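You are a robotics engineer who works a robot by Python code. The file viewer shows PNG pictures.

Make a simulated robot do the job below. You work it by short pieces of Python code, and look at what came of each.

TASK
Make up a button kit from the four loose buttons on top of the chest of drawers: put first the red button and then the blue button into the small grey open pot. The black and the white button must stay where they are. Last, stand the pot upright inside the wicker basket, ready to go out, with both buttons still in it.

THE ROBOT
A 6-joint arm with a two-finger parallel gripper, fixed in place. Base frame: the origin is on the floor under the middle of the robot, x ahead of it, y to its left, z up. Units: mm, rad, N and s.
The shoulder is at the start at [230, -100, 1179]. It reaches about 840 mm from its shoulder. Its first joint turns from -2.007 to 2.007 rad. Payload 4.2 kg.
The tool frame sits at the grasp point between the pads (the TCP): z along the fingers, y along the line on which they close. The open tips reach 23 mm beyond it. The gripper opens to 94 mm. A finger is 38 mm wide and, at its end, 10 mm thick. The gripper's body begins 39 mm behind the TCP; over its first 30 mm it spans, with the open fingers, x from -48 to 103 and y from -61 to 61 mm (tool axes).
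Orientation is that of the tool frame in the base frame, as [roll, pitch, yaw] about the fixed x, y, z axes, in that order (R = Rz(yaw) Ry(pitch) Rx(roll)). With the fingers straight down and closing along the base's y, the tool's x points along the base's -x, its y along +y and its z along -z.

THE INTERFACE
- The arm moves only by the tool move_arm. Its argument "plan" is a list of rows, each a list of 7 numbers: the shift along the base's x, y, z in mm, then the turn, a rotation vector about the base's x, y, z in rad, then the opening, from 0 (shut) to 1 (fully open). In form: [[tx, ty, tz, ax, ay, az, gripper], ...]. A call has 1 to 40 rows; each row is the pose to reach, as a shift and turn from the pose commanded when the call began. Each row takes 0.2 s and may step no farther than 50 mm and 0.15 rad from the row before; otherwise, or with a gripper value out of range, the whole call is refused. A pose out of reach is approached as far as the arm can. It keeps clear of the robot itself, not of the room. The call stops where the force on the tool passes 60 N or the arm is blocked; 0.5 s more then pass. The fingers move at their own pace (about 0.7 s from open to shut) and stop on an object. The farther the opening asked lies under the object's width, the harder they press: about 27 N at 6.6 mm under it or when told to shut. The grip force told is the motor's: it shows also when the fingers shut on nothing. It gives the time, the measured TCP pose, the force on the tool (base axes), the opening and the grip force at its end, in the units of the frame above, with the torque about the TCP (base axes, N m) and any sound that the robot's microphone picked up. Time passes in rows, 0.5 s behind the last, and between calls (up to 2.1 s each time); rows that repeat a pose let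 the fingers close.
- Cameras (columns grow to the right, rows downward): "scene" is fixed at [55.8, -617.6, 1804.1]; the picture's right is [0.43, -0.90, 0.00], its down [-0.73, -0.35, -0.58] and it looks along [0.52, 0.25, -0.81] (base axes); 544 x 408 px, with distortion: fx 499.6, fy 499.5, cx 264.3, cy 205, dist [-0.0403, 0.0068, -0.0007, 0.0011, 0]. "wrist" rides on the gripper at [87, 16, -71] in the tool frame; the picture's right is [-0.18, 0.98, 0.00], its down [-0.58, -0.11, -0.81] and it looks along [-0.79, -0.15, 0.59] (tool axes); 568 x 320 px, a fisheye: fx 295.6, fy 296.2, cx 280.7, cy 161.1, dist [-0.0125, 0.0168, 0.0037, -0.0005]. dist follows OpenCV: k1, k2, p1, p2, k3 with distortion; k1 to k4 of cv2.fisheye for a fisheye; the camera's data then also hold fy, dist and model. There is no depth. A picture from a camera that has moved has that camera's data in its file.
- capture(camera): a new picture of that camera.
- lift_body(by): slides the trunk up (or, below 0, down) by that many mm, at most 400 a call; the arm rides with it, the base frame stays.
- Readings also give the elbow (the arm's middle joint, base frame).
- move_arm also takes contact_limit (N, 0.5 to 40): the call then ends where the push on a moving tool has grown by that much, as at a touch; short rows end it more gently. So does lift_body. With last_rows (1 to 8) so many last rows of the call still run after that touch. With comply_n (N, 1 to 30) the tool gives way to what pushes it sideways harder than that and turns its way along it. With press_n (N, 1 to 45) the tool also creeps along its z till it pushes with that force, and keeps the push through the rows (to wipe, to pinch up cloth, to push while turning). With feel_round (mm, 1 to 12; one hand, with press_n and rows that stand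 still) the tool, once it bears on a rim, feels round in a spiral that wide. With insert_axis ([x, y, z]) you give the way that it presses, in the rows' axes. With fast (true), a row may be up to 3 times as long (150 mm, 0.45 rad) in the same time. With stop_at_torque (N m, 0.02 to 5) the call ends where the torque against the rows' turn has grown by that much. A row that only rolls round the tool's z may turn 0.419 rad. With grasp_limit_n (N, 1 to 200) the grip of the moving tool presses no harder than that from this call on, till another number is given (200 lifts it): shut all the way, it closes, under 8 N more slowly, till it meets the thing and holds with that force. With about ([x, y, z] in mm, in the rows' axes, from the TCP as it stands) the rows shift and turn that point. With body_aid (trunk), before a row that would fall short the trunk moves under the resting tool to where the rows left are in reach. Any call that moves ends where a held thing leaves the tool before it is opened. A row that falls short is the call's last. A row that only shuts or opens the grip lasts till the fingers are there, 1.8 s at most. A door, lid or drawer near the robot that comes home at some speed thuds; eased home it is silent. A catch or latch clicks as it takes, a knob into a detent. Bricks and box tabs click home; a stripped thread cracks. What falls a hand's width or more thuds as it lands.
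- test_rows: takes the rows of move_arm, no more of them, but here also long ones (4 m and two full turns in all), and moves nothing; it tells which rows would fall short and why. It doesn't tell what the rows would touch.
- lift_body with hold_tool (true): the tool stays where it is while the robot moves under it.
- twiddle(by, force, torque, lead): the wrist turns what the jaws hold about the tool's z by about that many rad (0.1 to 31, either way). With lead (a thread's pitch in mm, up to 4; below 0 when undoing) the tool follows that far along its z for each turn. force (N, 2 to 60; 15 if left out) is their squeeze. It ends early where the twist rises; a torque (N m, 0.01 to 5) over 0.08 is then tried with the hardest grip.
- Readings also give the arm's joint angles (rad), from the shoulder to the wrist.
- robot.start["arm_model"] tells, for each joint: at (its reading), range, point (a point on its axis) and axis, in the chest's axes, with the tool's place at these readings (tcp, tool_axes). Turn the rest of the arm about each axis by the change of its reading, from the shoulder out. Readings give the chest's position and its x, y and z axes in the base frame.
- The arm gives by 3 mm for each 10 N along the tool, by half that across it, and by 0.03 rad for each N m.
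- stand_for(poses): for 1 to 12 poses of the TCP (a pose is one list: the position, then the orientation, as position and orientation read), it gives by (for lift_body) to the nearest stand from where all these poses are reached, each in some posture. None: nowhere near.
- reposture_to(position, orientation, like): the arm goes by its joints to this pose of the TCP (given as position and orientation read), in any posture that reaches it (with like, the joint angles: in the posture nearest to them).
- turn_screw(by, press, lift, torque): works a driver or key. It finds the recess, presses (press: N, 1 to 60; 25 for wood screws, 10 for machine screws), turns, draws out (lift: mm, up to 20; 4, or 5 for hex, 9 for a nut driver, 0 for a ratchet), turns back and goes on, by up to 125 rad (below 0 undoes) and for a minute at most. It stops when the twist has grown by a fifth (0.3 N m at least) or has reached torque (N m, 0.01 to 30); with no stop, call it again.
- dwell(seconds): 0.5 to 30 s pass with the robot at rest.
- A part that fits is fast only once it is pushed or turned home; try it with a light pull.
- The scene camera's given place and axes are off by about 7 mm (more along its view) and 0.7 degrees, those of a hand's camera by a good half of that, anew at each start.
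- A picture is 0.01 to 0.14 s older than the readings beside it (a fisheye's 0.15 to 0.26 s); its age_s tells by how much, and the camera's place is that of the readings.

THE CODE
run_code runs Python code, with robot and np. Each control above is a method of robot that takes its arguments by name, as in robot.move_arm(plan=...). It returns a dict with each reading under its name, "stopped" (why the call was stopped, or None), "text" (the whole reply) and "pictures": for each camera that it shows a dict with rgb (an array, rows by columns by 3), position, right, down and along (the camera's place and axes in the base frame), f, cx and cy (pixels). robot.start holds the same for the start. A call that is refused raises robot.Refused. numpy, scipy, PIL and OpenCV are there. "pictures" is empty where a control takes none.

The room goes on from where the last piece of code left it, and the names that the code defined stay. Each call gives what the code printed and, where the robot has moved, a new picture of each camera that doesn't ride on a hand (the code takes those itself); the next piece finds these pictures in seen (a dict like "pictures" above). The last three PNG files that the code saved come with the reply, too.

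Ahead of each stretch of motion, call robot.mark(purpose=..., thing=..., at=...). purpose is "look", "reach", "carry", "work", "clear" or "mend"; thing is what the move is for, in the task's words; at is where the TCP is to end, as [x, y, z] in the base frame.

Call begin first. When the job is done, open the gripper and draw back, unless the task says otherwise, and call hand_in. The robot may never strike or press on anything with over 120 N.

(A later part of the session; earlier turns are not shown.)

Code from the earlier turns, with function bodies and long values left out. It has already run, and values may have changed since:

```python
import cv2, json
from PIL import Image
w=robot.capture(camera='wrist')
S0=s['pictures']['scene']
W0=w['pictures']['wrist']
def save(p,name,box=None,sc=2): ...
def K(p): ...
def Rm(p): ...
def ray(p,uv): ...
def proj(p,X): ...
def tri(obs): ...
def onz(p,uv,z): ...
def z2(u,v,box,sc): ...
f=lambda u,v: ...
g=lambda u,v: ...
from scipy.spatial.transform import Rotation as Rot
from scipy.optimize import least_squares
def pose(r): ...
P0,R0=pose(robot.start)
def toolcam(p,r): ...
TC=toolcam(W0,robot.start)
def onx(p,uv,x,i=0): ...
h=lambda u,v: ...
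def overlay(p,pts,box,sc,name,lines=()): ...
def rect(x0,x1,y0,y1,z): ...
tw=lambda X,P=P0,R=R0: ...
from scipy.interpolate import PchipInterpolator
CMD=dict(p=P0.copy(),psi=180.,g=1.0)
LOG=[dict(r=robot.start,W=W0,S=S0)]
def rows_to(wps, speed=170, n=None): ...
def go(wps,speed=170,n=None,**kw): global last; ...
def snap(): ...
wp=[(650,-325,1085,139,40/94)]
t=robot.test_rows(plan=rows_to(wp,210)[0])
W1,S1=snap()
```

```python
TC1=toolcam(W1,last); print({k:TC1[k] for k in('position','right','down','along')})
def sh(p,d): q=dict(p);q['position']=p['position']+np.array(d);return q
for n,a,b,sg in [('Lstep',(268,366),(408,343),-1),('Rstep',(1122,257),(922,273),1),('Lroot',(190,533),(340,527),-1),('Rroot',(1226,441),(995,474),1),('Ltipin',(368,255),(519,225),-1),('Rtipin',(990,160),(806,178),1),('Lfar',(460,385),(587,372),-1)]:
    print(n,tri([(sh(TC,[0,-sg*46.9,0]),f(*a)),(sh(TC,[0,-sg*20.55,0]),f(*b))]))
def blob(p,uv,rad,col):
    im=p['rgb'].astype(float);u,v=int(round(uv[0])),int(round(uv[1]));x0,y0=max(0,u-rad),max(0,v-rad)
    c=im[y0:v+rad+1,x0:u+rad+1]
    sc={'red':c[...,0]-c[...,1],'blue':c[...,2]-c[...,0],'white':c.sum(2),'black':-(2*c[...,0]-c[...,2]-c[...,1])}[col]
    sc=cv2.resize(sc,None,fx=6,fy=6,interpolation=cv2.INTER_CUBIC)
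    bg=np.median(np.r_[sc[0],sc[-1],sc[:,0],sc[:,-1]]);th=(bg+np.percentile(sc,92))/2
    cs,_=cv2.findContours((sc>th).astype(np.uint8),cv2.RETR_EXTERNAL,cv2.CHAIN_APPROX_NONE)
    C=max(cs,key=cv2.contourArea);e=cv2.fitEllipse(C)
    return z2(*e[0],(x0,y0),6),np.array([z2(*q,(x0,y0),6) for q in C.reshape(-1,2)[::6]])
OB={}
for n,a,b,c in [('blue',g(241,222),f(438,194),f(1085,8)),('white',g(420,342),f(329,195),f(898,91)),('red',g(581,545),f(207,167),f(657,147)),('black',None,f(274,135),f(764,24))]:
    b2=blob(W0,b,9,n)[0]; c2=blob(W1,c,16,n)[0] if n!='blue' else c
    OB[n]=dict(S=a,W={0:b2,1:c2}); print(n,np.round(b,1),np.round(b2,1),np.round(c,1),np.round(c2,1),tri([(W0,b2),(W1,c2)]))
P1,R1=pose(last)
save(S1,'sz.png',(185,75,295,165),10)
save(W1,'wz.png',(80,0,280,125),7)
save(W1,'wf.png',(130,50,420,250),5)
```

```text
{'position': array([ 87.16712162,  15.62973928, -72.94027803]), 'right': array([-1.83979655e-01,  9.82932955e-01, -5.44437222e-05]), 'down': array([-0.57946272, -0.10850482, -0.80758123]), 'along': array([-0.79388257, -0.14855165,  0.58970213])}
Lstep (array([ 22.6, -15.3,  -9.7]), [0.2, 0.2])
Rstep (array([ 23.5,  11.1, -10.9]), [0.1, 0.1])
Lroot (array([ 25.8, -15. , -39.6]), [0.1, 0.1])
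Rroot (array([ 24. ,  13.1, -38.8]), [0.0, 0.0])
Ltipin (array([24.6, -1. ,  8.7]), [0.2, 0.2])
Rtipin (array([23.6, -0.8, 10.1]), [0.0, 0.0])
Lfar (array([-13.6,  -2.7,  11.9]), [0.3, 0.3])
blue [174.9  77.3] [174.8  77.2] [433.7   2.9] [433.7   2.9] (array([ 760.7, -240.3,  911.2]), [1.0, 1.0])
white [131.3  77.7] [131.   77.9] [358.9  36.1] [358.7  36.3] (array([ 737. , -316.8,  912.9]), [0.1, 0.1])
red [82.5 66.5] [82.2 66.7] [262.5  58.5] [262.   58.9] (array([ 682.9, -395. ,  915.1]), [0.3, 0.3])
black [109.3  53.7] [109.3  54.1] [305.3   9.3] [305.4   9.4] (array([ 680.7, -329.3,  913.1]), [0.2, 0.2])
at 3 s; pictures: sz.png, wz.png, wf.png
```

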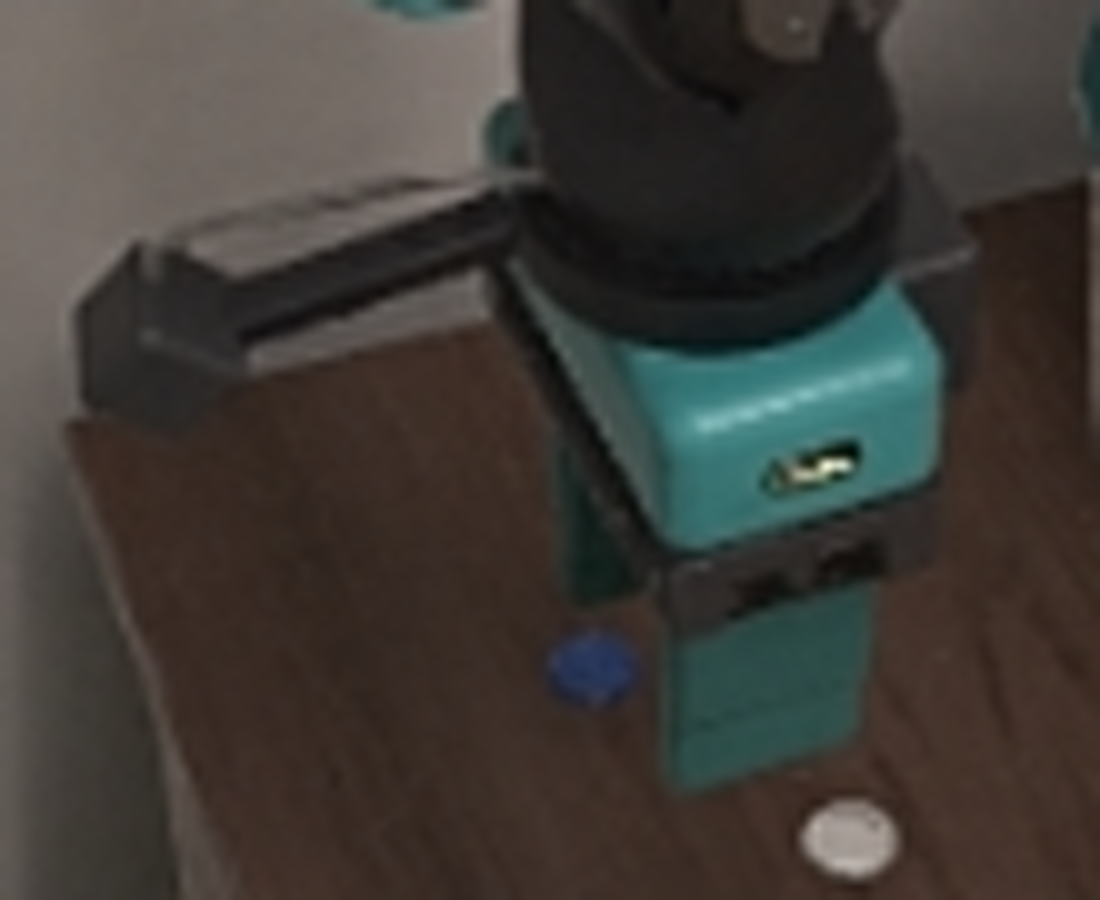

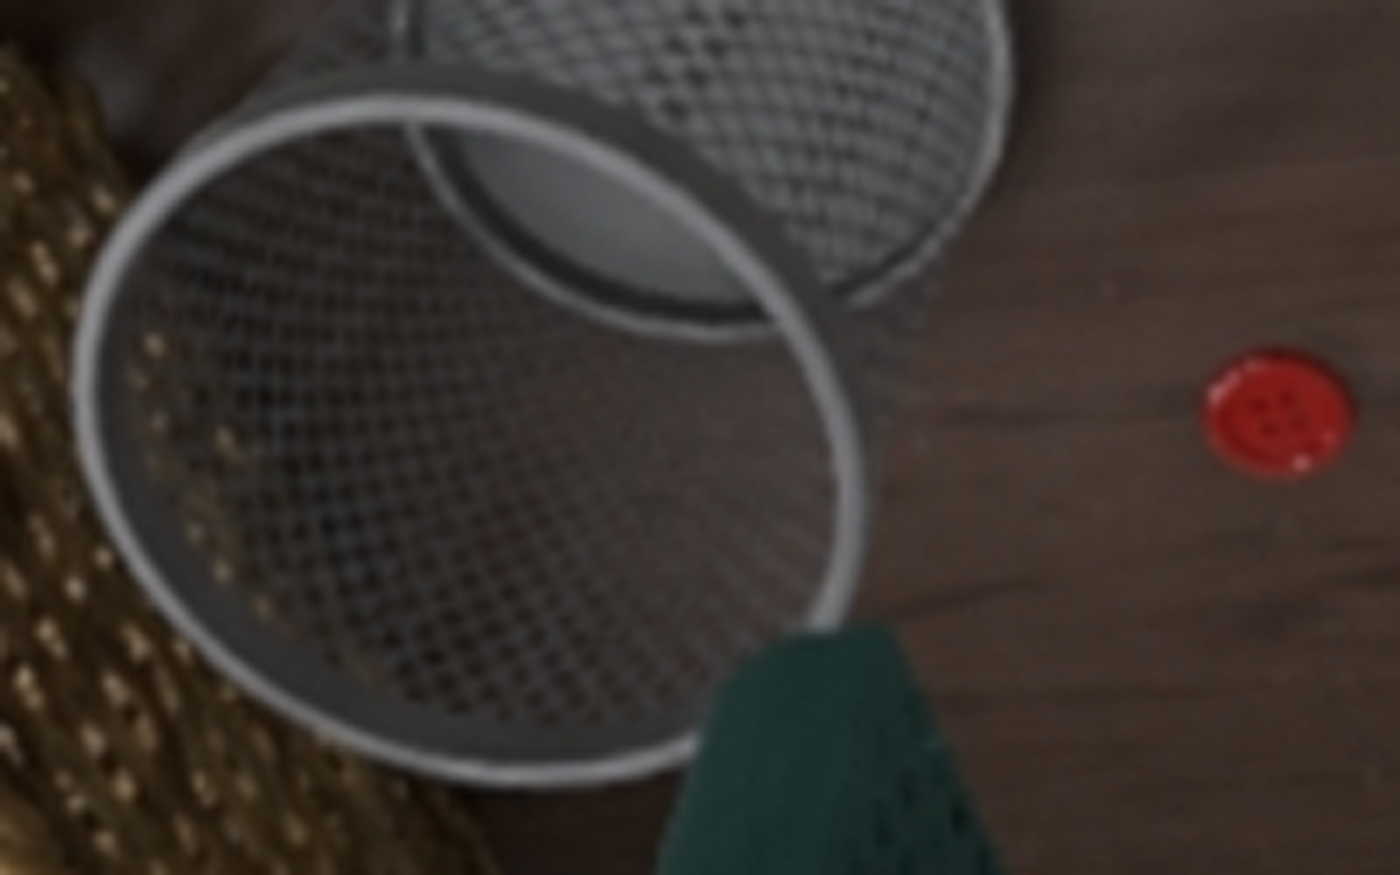

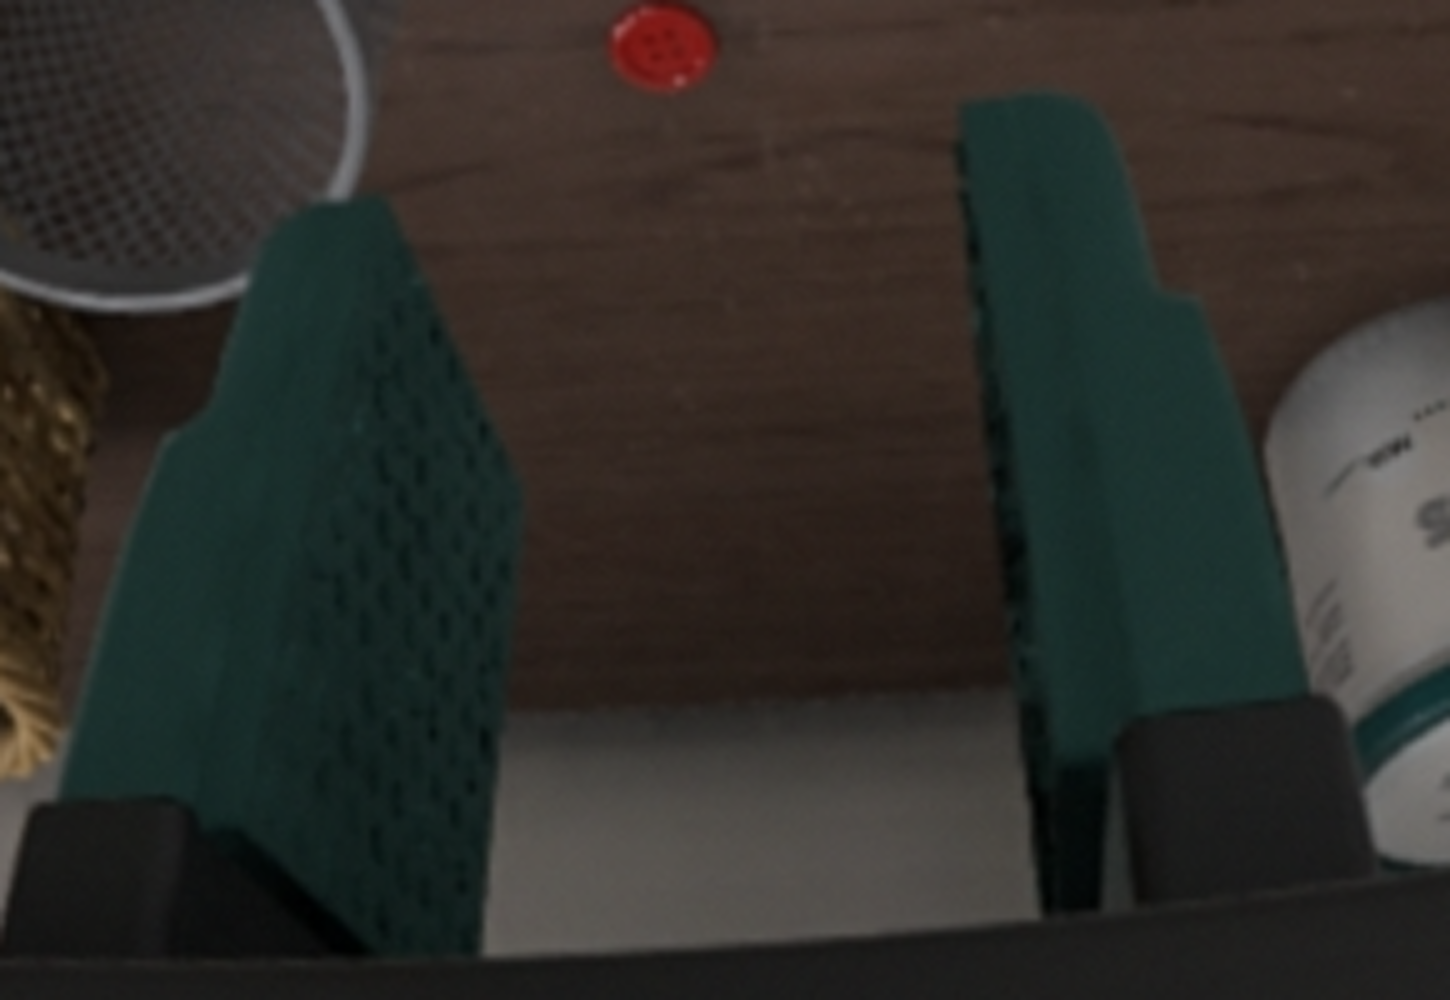

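```python
a1=lambda u,v:z2(u,v,(80,0),7); a0=lambda u,v:z2(u,v,(0,0),7)
rim1=[a1(*q) for q in [(86,380),(115,260),(200,165),(300,120),(410,106),(530,127),(650,190),(770,292),(833,410),(851,500),(832,610),(660,756),(540,775),(400,752),(270,690),(160,590),(104,480)]]
rim0=[a0(*q) for q in [(100,241),(40,259),(6,330),(30,432),(100,515),(210,559),(285,530),(305,470),(275,375),(200,285)]]
def fitcirc(obs,x0):
    def res(x):
        out=[]
        for p,pts in obs:
            for uv in pts:
                o,d=ray(p,uv);X=o+d*(x[2]-o[2])/d[2];out.append(np.linalg.norm(X[:2]-x[:2])-x[3])
        return out
    r=least_squares(res,x0);return r.x.round(1),np.std(r.fun).round(2)
print('rim',fitcirc([(W0,rim0),(W1,rim1)],[590,-385,1005,40]))
bot1=[a1(*q) for q in [(400,20),(420,150),(500,250),(600,310),(720,332),(880,288),(970,190),(1000,60)]]
bot0=[a0(*q) for q in [(340,18),(260,55),(238,130),(280,235),(400,320),(490,290),(516,200),(460,75)]]
print('bot',fitcirc([(W0,bot0),(W1,bot1)],[590,-385,920,40]))
for n in('red','white'):
    print(n,fitcirc([(W0,blob(W0,OB[n]['W'][0],9,n)[1]),(W1,blob(W1,OB[n]['W'][1],16,n)[1])],[*tri([(W0,OB[n]['W'][0]),(W1,OB[n]['W'][1])])[0],11]))
# scene camera pose refit from wrist-derived points and the finger tips
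k1=lambda u,v:z2(u,v,(185,75),10)
rimc=fitcirc([(W0,rim0),(W1,rim1)],[590,-385,1005,40])[0]
pts=[(tri([(W0,OB[n]['W'][0]),(W1,OB[n]['W'][1])])[0],OB[n]['S']) for n in('red','white','blue')]+[(rimc[:3],g(449,582))]
pts+=[(tw([24,-58.3,12]),h(822,594)),(tw([-14,-58.3,12]),h(922,497)),(tw([24,45.6,12]),h(455,463)),(tw([-14,45.6,12]),h(555,370)),(tw([24,-32,12],P1,R1),k1(675,800)),(tw([-14,-32,12],P1,R1),k1(865,745))]
def adj(p,x):
    q=dict(p);Rr=Rot.from_rotvec(x[3:]).as_matrix();q['position']=p['position']+x[:3]
    for k in('right','down','along'): q[k]=Rr@p[k]
    return q
r=least_squares(lambda x:np.r_[np.concatenate([proj(adj(S0,x),X)[0]-uv for X,uv in pts]),x[:3]/10,x[3:]/0.015],np.zeros(6));SX=r.x;print(SX.round(4),r.fun.round(1))
S0c,S1c=adj(S0,SX),adj(S1,SX)
t0,t1=toolcam(S0c,robot.start),toolcam(S1c,last)
print('cube centre',tri([(t0,h(175,308)),(t1,k1(160,338))]))
print('rail corner',tri([(t0,h(708,366)),(t1,k1(672,640))]),tri([(t0,h(828,162)),(t1,k1(940,490))]))
overlay(S1c,tw([[87,16,-72.8]],P1,R1),(185,75,295,165),10,'o.png',[tw(rect(-14,24,-32,-22,12),P1,R1),tw(rect(-22,32,-51,49,-51),P1,R1)])
```

```text
rim (array([ 589.5, -389.1, 1011. ,   38.3]), np.float64(0.94))
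bot (array([ 589.1, -390.7,  921.2,   39.6]), np.float64(0.54))
red (array([ 682.7, -395. ,  915.4,   10.2]), np.float64(0.3))
white (array([ 737.2, -316.9,  912.9,   10.6]), np.float64(0.34))
[ 2.2169e+00  5.5327e+00 -2.0708e+00 -2.1800e-02  9.6000e-03  6.0000e-04] [-0.8  0.3  0.6  0.9  1.3  0.5 -1.  -0.8  0.4  0.5  0.   0.1 -0.5  0.1
 -0.3 -0.2  0.6 -0.5 -0.2 -0.7  0.2  0.6 -0.2 -1.5  0.6  0. ]
cube centre (array([103.2,  13.2, -95.7]), [0.8, 0.8])
rail corner (array([ 34.1, -52.6, -56.1]), [0.7, 0.7]) (array([-18.3, -50. , -71. ]), [0.5, 0.5])
at 3 s; pictures: o.png
```

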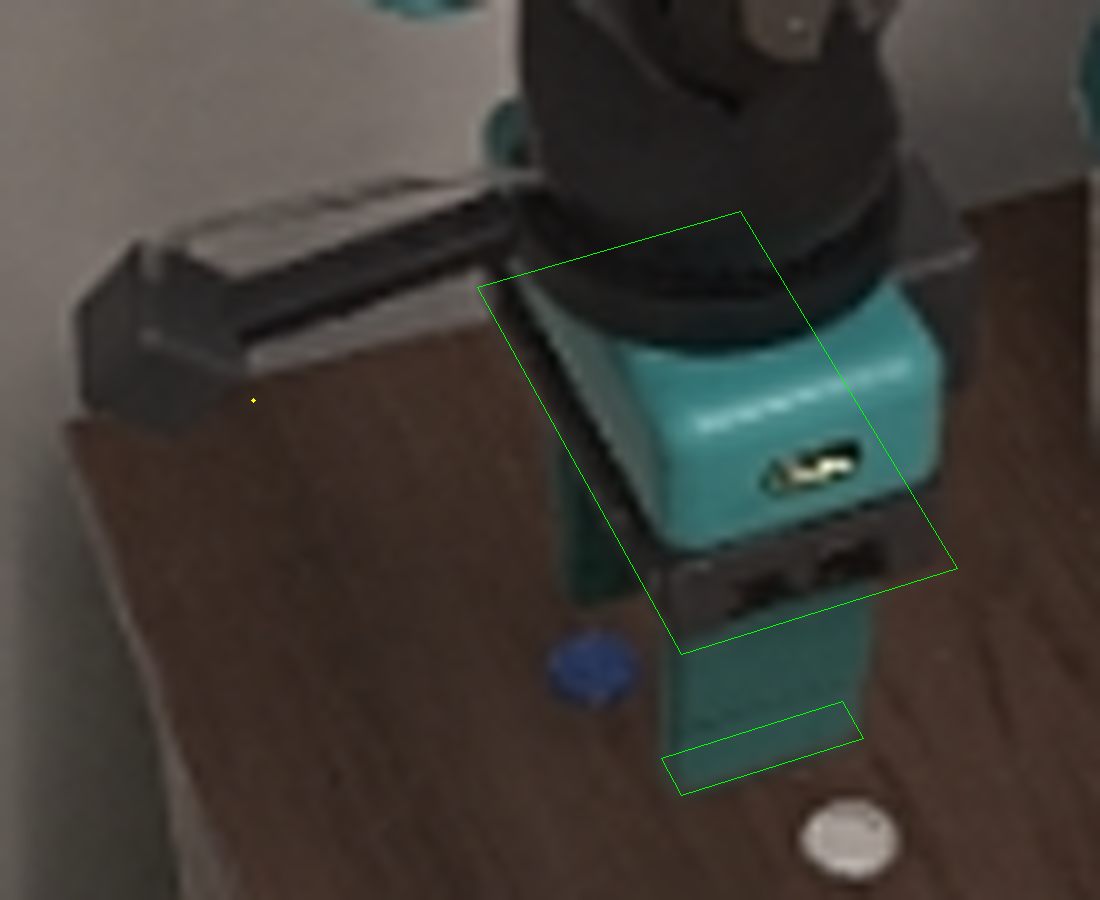

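```python
RED=np.array([682.8,-395.0]); POT=np.array([589.5,-390.])
def axes(psi): a=np.radians(psi);return np.array([np.cos(a),np.sin(a)]),np.array([np.sin(a),-np.cos(a)])
def tcp_for(xy,psi,xb,yb=-1.3): X,Y=axes(psi);return xy-xb*X-yb*Y
T=tcp_for(RED,140,12); print(T)
robot.mark(purpose='reach',thing='red button',at=[*map(float,T),925])
mid=CMD['p'][:2]+0.9*(T-CMD['p'][:2])
go([(*mid,1042,140,40/94),(*T,962,140,40/94)],150); W2,S2=snap()
P2,R2=pose(last)
for n in('red','white'):
    X=tri([(W0,OB[n]['W'][0]),(W1,OB[n]['W'][1])])[0]; uv=proj(W2,X)[0]; print(n,uv)
save(S2,'sz.png',(230,130,350,250),8)
```

```text
[ 692.82815721 -401.71759354]
t: 4.9
position: [692.3, -402.6, 963.1]
orientation: [-3.141, -0.002, 2.444]
ft_force: [0.1, 0.4, -0.1]
moment: [-0.01, -0.04, -0.03]
opening: 41.1
grip_force: 0.1
joint angles: [0.579, 0.993, 0.0, 1.389, 0.0, 0.763, 0.119]
elbow: [492.2, -269.1, 1339.6]
joints allow a turn about the tool's z of: [2.793, -3.142]
trunk travel left (down, up): [-774.0, 216.0]
chest position: [229.5, -1.0, 1178.4]
chest axes: [[1.0, 0.0, 0.0], [0.0, 1.0, 0.0001], [0.0, -0.0001, 1.0]]
red [277.45979132  54.77297151]
white [465.1326097   22.88224898]
at 5 s; pictures: scene, w.png, sz.png
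```

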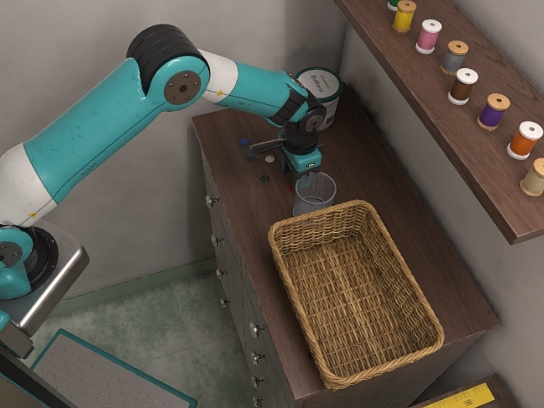

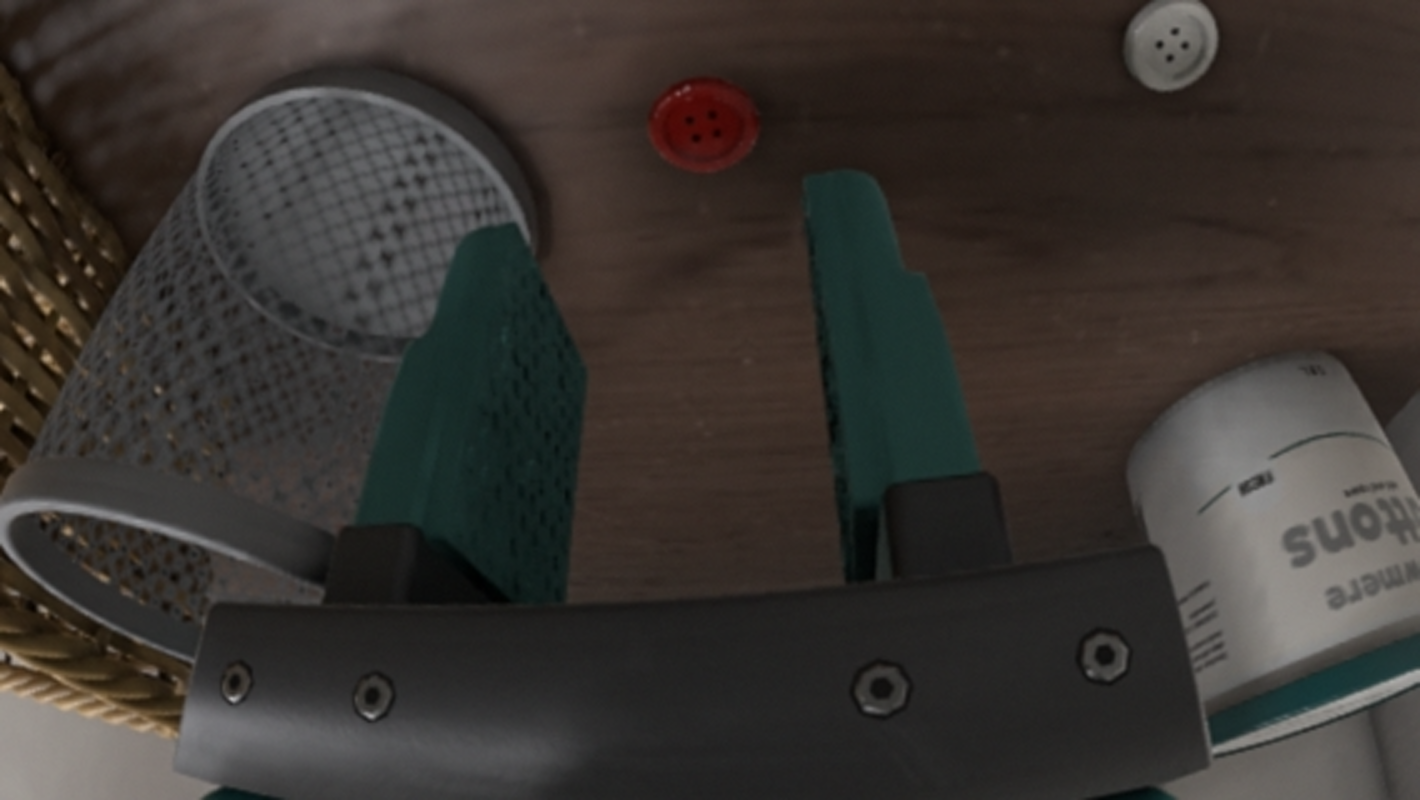

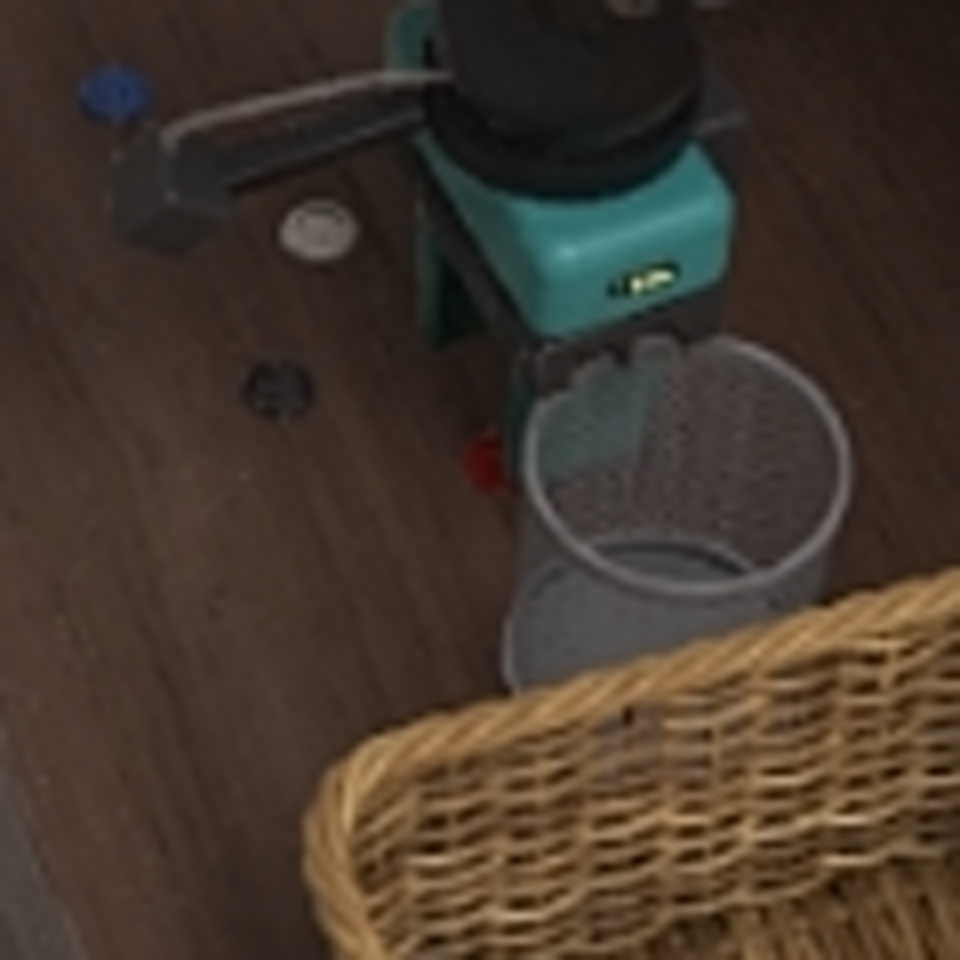

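```python
W2b=robot.capture(camera='wrist')['pictures']['wrist'];S2b=robot.capture(camera='scene')['pictures']['scene']
print(np.abs(W2b['rgb'].astype(int)-W2['rgb']).mean())
S2c=adj(S2,SX)
for n,uv in(('red',f(704,124)),('white',f(1171,45))):
    c,C=blob(W2,uv,30,n); 
    if n=='white': c=uv
    OB[n]['W'][2]=c; print(n,c,tri([(W0,OB[n]['W'][0]),(W1,OB[n]['W'][1]),(W2,c)]),tri([(W1,OB[n]['W'][1]),(W2,c)]))
k2=lambda u,v:z2(u,v,(230,130),8)
rimS2=[k2(*q) for q in [(528,460),(550,530),(610,575),(690,592),(770,575),(830,520),(846,460),(820,390),(750,345),(540,410)]]
rimW2=[f(*q) for q in [(2,525),(30,505),(80,508),(150,522),(230,548),(310,583),(30,567),(100,615),(180,655)]]
botW2=[f(*q) for q in [(320,92),(250,108),(205,160),(207,225),(255,295),(320,340),(390,358),(400,105),(470,148),(515,205)]]
print('rim',fitcirc([(S2c,rimS2),(W2,rimW2)],[655,-455,1008,39]))
def circz(p,pts,z):
    X=np.array([onz(p,uv,z)[:2] for uv in pts]);r=least_squares(lambda x:np.linalg.norm(X-x[:2],axis=1)-x[2],[*X.mean(0),39]);return r.x.round(1),r.fun.std().round(2)
for z in(1005,1008,1011,1014): print(z,circz(S2c,rimS2,z),circz(W2,rimW2,z))
for z in(917,921,925): print(z,circz(W2,botW2,z))
save(W2b,'wz.png',(0,0,250,320),4); save(S2b,'s.png',sc=2.5)
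print(rows_to([(*T,962,140,40/94)])[0][:1], {k:v for k,v in last.items() if k not in('pictures','text')})
```

```text
7.391270539906103
red (280.65293884277344, 49.471247355143234) (array([ 680.9, -390.8,  919.6]), [0.5, 1.4, 1.2]) (array([ 671.8, -378.6,  943.2]), [0.7, 0.7])
white (468.1, 17.7) (array([ 735.1, -315.1,  915.2]), [0.5, 1.3, 1.4]) (array([ 733.5, -315.1,  917. ]), [1.2, 1.2])
rim (array([ 640.9, -458.7, 1005.9,   39.9]), np.float64(1.01))
1005 (array([ 642.1, -458.4,   40.1]), np.float64(0.89)) (array([ 638.8, -462.1,   39.8]), np.float64(0.75))
1008 (array([ 639.9, -459. ,   40. ]), np.float64(0.88)) (array([ 638.4, -449.1,   35.8]), np.float64(0.68))
1011 (array([ 637.7, -459.5,   39.8]), np.float64(0.86)) (array([ 638.1, -436.1,   31.7]), np.float64(0.6))
1014 (array([ 635.5, -460.1,   39.7]), np.float64(0.86)) (array([ 637.7, -423.1,   27.7]), np.float64(0.53))
917 (array([ 638.3, -459.8,   39.7]), np.float64(0.54))
921 (array([ 638.2, -455.6,   38.4]), np.float64(0.54))
925 (array([ 638.1, -451.3,   37. ]), np.float64(0.5))
[[0.0, 0.0, 0.0, 0.0, 0.0, 0.0, 0.425531914893617]] {'stopped': None, 't': 4.9, 'position': [692.3, -402.6, 963.1], 'orientation': [-3.141, -0.002, 2.444], 'ft_force': [0.1, 0.4, -0.1], 'moment': [-0.01, -0.04, -0.03], 'opening': 41.1, 'grip_force': 0.1, 'joint angles': [0.579, 0.993, 0.0, 1.389, 0.0, 0.763, 0.119], 'elbow': [492.2, -269.1, 1339.6], "joints allow a turn about the tool's z of": [2.793, -3.142], 'trunk travel left (down, up)': [-774.0, 216.0], 'chest position': [229.5, -1.0, 1178.4], 'chest axes': [[1.0, 0.0, 0.0], [0.0, 1.0, 0.0001], [0.0, -0.0001, 1.0]]}
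at 5 s; pictures: wz.png, s.png
```

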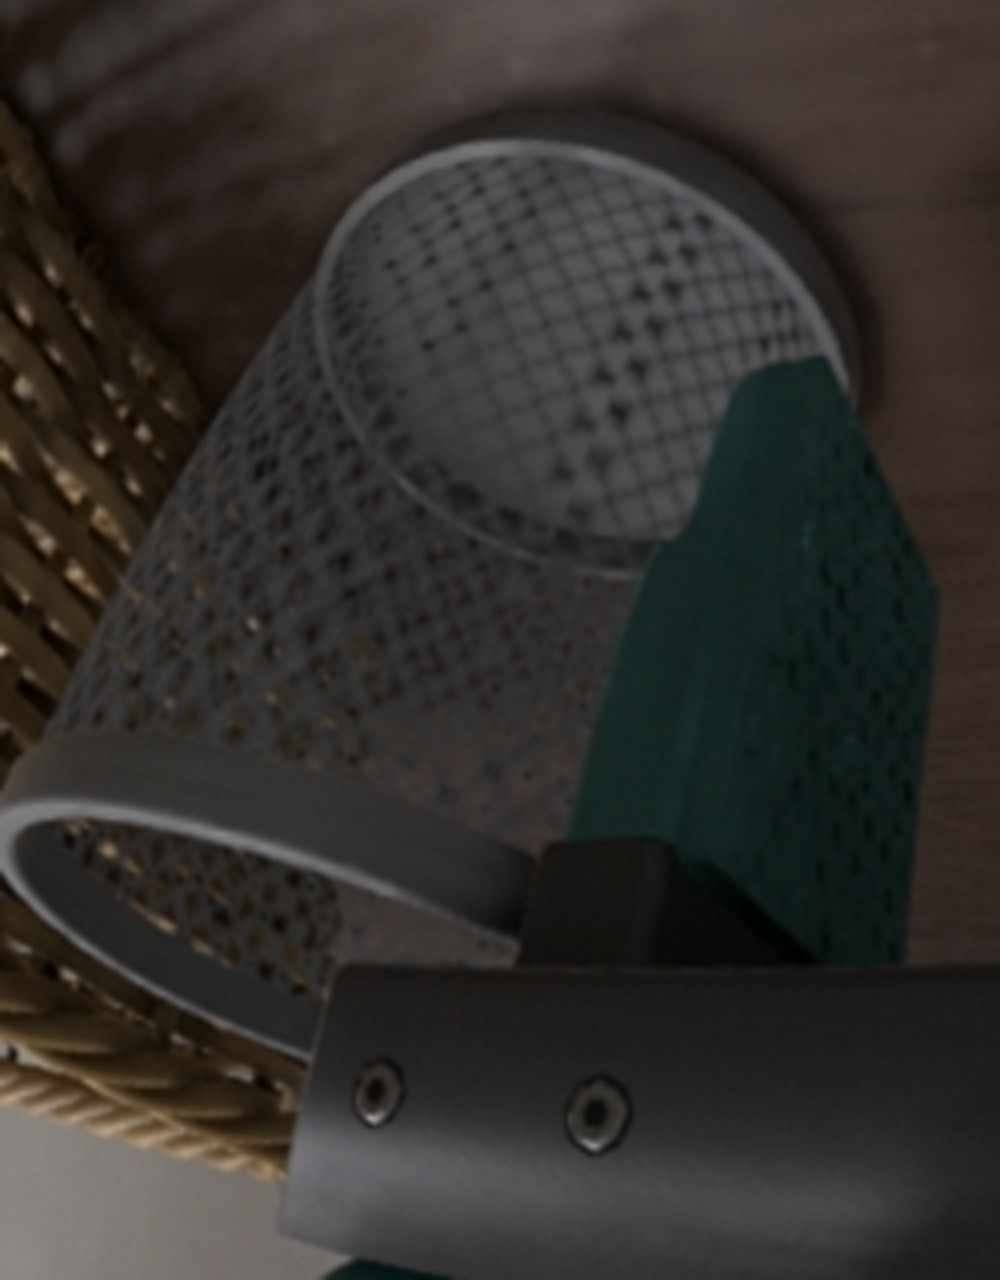

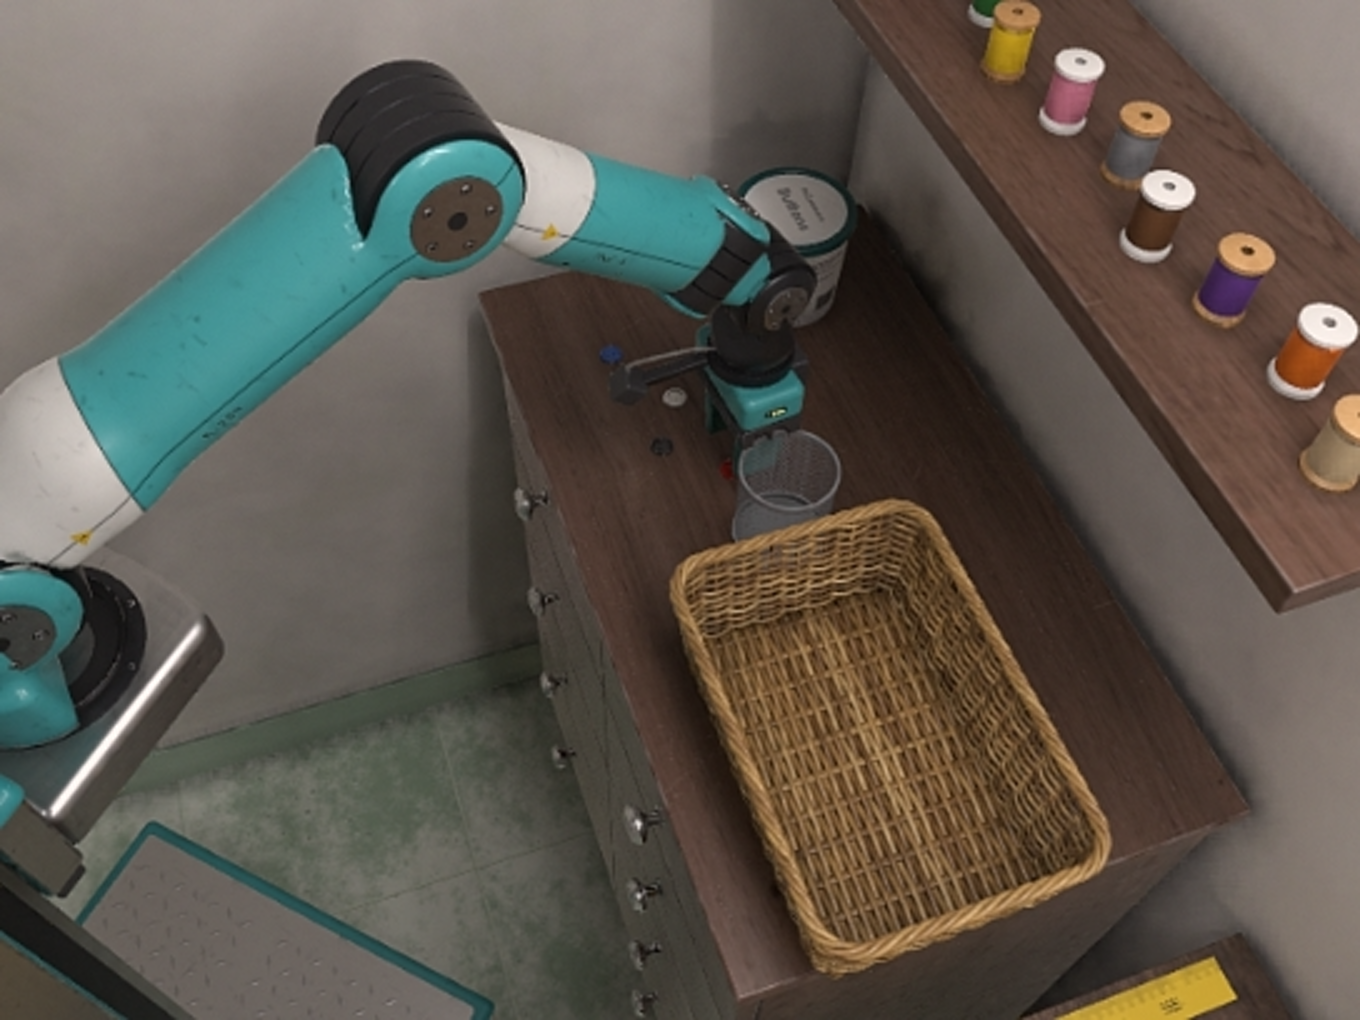

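```python
def wadj(i,x,nz=None):
    p=LOG[i]['W'];P,R=pose(LOG[i]['r']);d=np.r_[R@x[:3],R@x[3:6]]
    if nz is not None: d=d+nz
    return adj(p,d)
OB['red']['W'][2]=blob(W2,f(704,124),32,'red')[0]; print(OB['red']['W'][2],f(704,124),blob(W2b,f(704,124),32,'red')[0])
OB['red']['W'][2]=f(704,124)
def BA(names,views):
    X0=np.concatenate([tri([(LOG[i]['W'],uv) for i,uv in OB[n]['W'].items()])[0][:2] for n in names])
    def res(x):
        m=x[:6];z=x[6];N=x[7:7+6*len(views)].reshape(-1,6);X=x[7+6*len(views):].reshape(-1,2);out=[m[:3]/4,m[3:]/0.007,(N[:,:3]/0.5).ravel(),(N[:,3:]/0.001).ravel()]
        C={i:wadj(i,m,N[k]) for k,i in enumerate(views)}
        for n,xy in zip(names,X):
            for i,uv in OB[n]['W'].items(): out.append((proj(C[i],[*xy,z])[0]-uv)/0.5)
        return np.concatenate(out)
    r=least_squares(res,np.r_[np.zeros(6),914,np.zeros(6*len(views)),X0],x_scale='jac');x=r.x
    print('mount',x[:6].round(4),'z',x[6].round(1),'cost',r.cost.round(1));print(dict(zip(names,x[7+6*len(views):].reshape(-1,2).round(1))));return x
x=BA(['red','white','black','blue'],[0,1,2]); M=x[:6]
for i in range(3): print(toolcam(LOG[i]['W'],LOG[i]['r'])['position'].round(1))
Xr=np.r_[x[25:27],x[6]]; print('red in tool (cam frame)',R2.T@(Xr-P2)-M[:3])
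W1c,W2c=wadj(1,M),wadj(2,M)
print('basket corners',tri([(S0c,f(690,565)),(W1,f(35,145))]),tri([(S0c,f(910,508)),(W1,f(345,495))]))
for z in(1000,1010,1020,1030):
    a=[onz(S0c,f(*q),z) for q in[(740,547),(860,515)]];b=[onz(W1,f(*q),z) for q in[(160,255),(275,410)]]
    print(z,[round((q[0]+q[1])/2**.5,1) for q in a+b])
```

```text
(280.6594924926758, 49.46118927001953) (281.3, 49.3) (280.6285400390625, 49.45050048828125)
mount [ 0.5374 -3.3079  0.1418 -0.0055  0.0066 -0.0048] z 912.2 cost 7.8
{'red': array([ 680.9, -394.2]), 'white': array([ 733.6, -315.1]), 'black': array([ 678. , -328.1]), 'blue': array([ 757. , -238.7])}
[ 85.7  16.7 -72.7]
[ 87.2  15.6 -72.9]
[ 88.1  15.7 -71.3]
red in tool (cam frame) [13.44556225  2.43417347 50.76181091]
basket corners (array([ 504.4, -425.2, 1025.7]), [9.3, 9.3]) (array([ 637.6, -558.4, 1015.6]), [2.0, 2.0])
1000 [np.float64(75.7), np.float64(73.1), np.float64(44.4), np.float64(40.3)]
1010 [np.float64(69.8), np.float64(67.4), np.float64(56.9), np.float64(53.0)]
1020 [np.float64(64.0), np.float64(61.6), np.float64(69.2), np.float64(65.6)]
1030 [np.float64(58.2), np.float64(55.8), np.float64(81.6), np.float64(78.3)]
at 5 s; pictures: none, as the robot has not moved
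```

```python
X,Y=axes(140); c=CMD['p'][:2].copy(); T=c+21*Y+7*X
robot.mark(purpose='reach',thing='red button',at=[*map(float,T),924])
def rows_abs(L): return [[*map(float,np.array(q[:3])-CMD['p']),0.,0.,float(np.radians(q[3]-CMD['psi'])),float(q[4])] for q in L]
def goabs(L,**kw):
    global last
    last=robot.move_arm(plan=rows_abs(L),**kw); e=L[-1]
    CMD.update(p=np.array(e[:3],float),psi=e[3],g=e[4])
    if last['stopped']: CMD['p']=np.array(last['position'],float)
    print(last['text']); return last
L=[(*(c+a*(T-c)),z,140,o/94) for a,z,o in[(.2,962,40),(.42,961,44),(.63,960,50),(.82,958,57),(.95,955,64),(1,951,70)]]+[(*T,z,140,70/94) for z in[946,941,937,934,931,929,927,925,923,921,919,917,915]]
goabs(L,contact_limit=3); W3,S3=snap(); save(S3,'sz.png',(230,130,350,250),8)
```

```text
t: 9.0
position: [701.3, -382.6, 922.9]
orientation: [-3.141, -0.002, 2.444]
ft_force: [-0.3, 0.0, 1.0]
moment: [-0.02, -0.01, 0.0]
opening: 70.0
grip_force: 0.0
joint angles: [0.539, 1.066, 0.0, 1.384, 0.0, 0.693, 0.159]
elbow: [506.9, -266.7, 1315.1]
joints allow a turn about the tool's z of: [2.793, -3.142]
trunk travel left (down, up): [-774.0, 216.0]
chest position: [229.5, -1.0, 1178.3]
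chest axes: [[1.0, 0.0, 0.0], [0.0, 1.0, 0.0001], [0.0, -0.0001, 1.0]]
stopped in row 18: the force on the tool changed by as much as was asked; the commanded pose now lies on the row's line, as far along as the tool got
at 9 s; pictures: scene, w.png, sz.png
```

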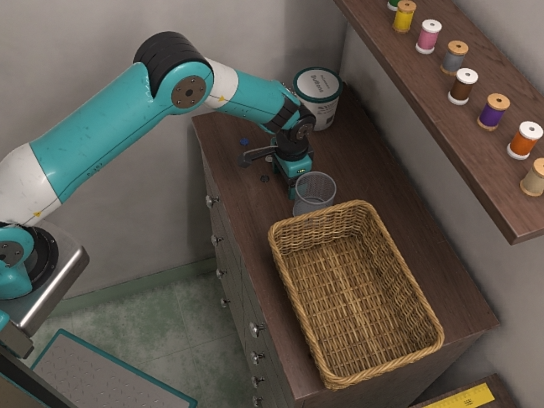

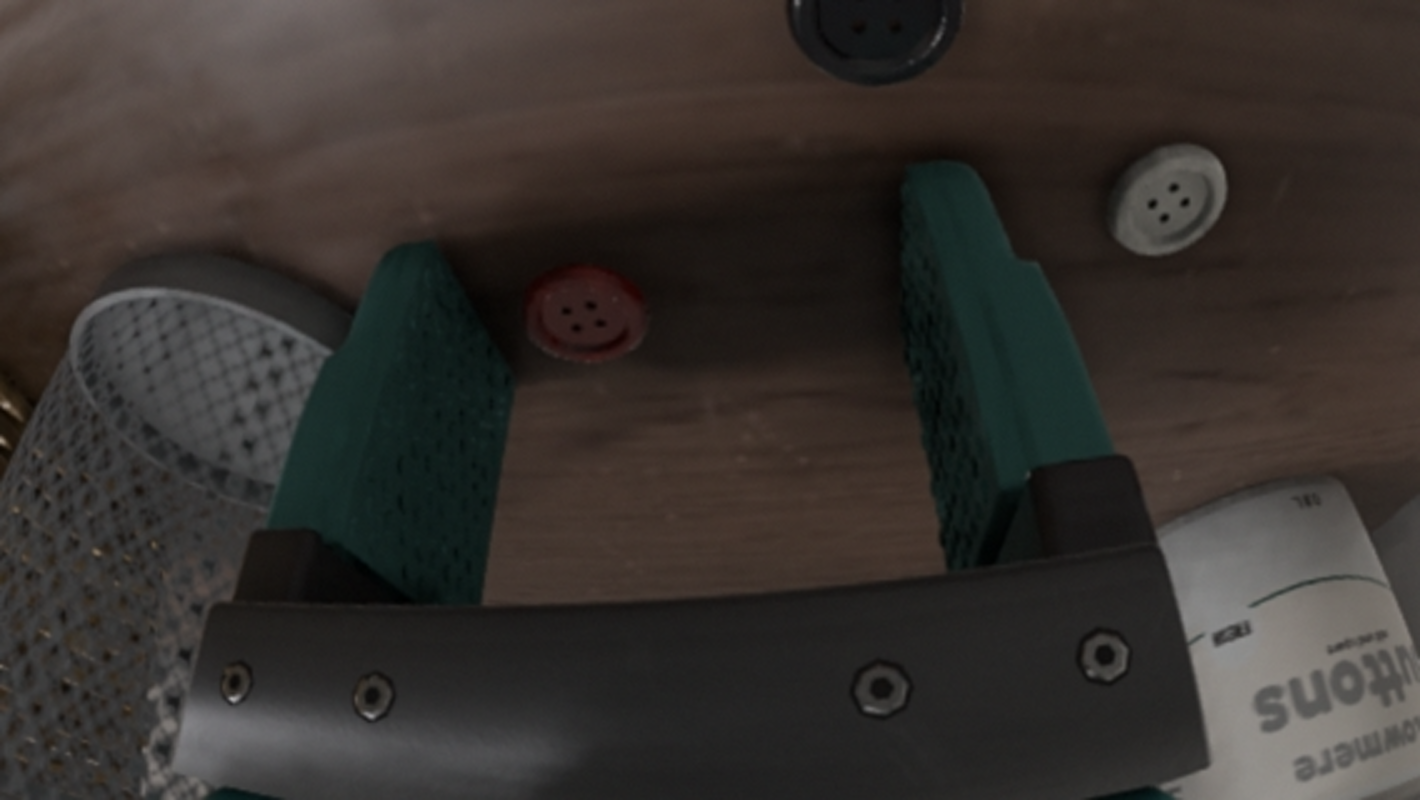

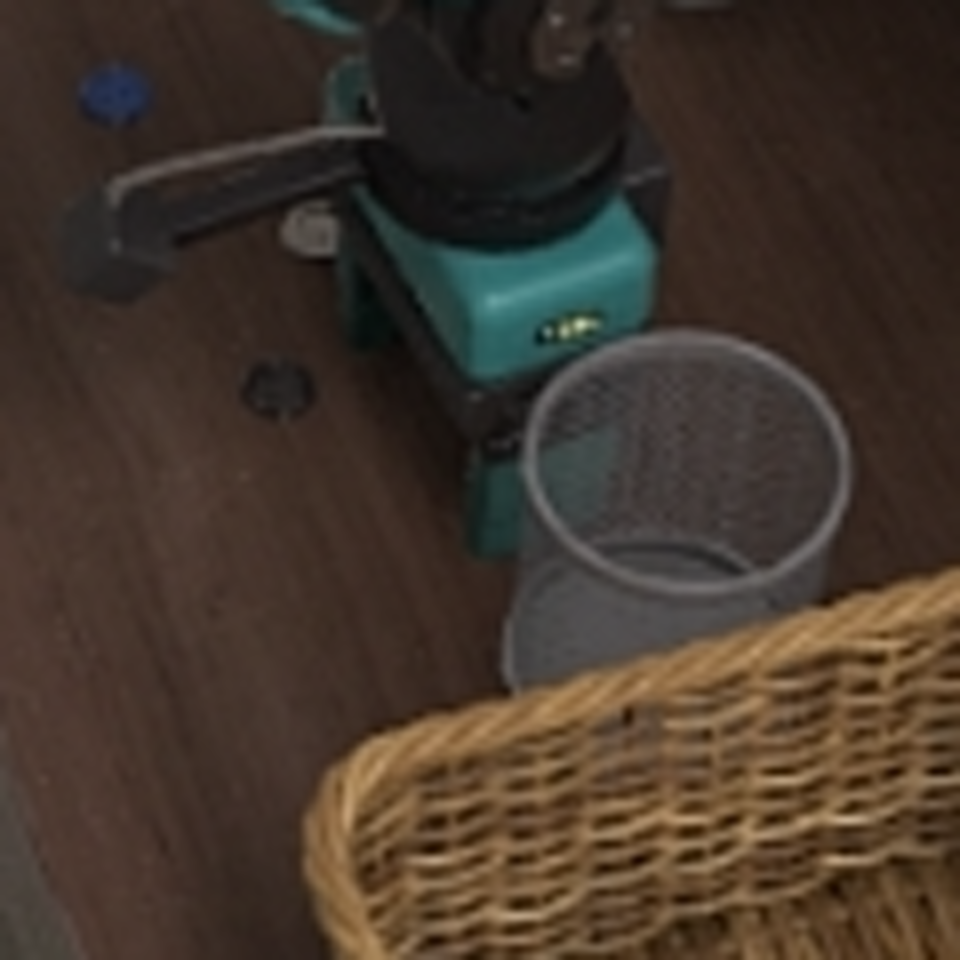

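```python
CMD['p'][:2]=T; ZT=CMD['p'][2]
L=[(*T,ZT+0.4,140,o/94) for o in(56,42,28,12)]+[(*T,ZT+0.4,140,10/94)]
goabs(L,grasp_limit_n=12); W4,S4=snap()
```

```text
t: 12.2
position: [702.7, -381.9, 923.3]
orientation: [-3.141, -0.003, 2.442]
ft_force: [0.3, -0.1, 0.9]
mean force: [-0.08, 0.09, 0.65]
moment: [0.0, 0.0, 0.0]
opening: 20.9
grip_force: 10.4
joint angles: [0.539, 1.068, 0.0, 1.381, 0.0, 0.695, 0.161]
elbow: [509.4, -268.1, 1314.3]
joints allow a turn about the tool's z of: [2.793, -3.142]
trunk travel left (down, up): [-774.0, 216.0]
chest position: [229.6, -1.0, 1178.3]
chest axes: [[1.0, 0.0, 0.0], [0.0, 1.0, 0.0001], [0.0, -0.0001, 1.0]]
at 12 s; pictures: scene, w.png
```

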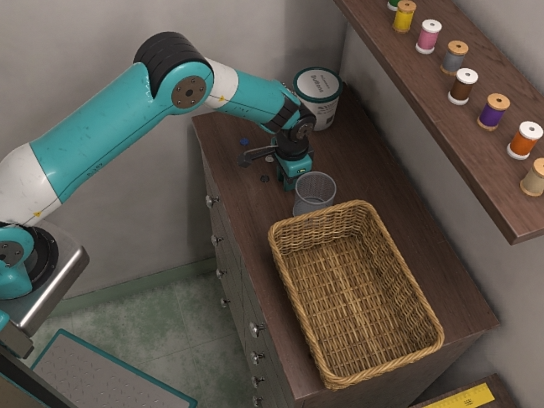

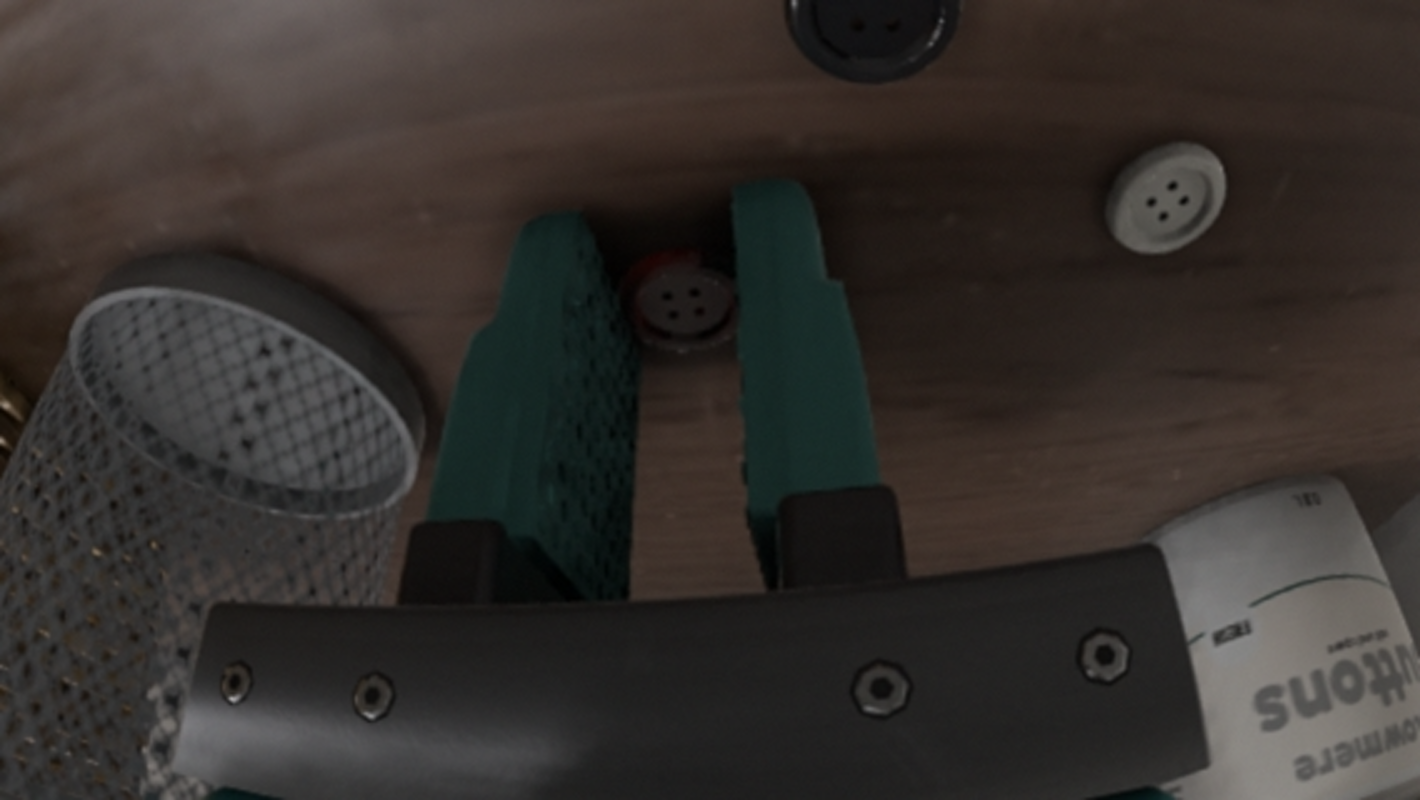

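```python
bot4=[f(*q) for q in [(150,290),(100,302),(75,340),(95,400),(160,460),(240,497),(330,514),(395,495),(412,462),(380,400),(310,340),(230,303)]]
P4,R4=pose(last)
for z in(915,917,919,921): print(z,circz(W4,bot4,z))
print(fitcirc([(W2,botW2),(W4,bot4)],[639,-460,918,39]))
print('button',onz(W4,f(683,303),914),'cmd',CMD, W4['position'],W3['position'])
pc=fitcirc([(W2,botW2),(W4,bot4)],[639,-460,918,39])[0]
assert np.linalg.norm(pc[:2]-[639,-460])<4
POT=(pc[:2]+[639,-460])/2
TP=tcp_for(POT,140,5); print(TP)
robot.mark(purpose='carry',thing='red button',at=[*map(float,TP),980])
gq=10/94
go([(*(T+2*Y),965,140,gq),(*(T+0.08*(TP-T)),1020,140,gq),(*(T+0.45*(TP-T)),1048,140,gq),(*TP,1040,140,gq)],170); W5,S5=snap(); save(S5,'sz.png',(250,120,370,240),8)
```

```text
915 (array([ 640.3, -466.5,   41. ]), np.float64(0.52))
917 (array([ 640.4, -462.6,   39.9]), np.float64(0.5))
919 (array([ 640.6, -458.8,   38.9]), np.float64(0.49))
921 (array([ 640.7, -454.9,   37.9]), np.float64(0.47))
(array([ 639.7, -457.1,  919.8,   38.8]), np.float64(0.98))
button [ 696.6 -380.   914. ] cmd {'p': array([ 700.96438591, -381.13114697,  923.3       ]), 'psi': 140, 'g': 0.10638297872340426} [ 646.5 -314.3  994.2] [ 644.9 -314.8  993.8]
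[ 644.01584611 -460.76808027]
t: 14.5
position: [645.6, -461.1, 1039.2]
orientation: [3.141, -0.003, 2.443]
ft_force: [0.2, 1.0, 0.8]
moment: [0.03, -0.03, -0.02]
opening: 20.9
grip_force: 10.3
joint angles: [0.714, 0.848, 0.0, 1.405, 0.0, 0.89, -0.014]
elbow: [448.3, -285.1, 1382.8]
joints allow a turn about the tool's z of: [2.967, -2.967]
trunk travel left (down, up): [-774.0, 216.0]
chest position: [229.5, -1.0, 1178.4]
chest axes: [[1.0, 0.0001, 0.0], [-0.0001, 1.0, 0.0001], [0.0, -0.0001, 1.0]]
at 14 s; pictures: scene, w.png, sz.png
```

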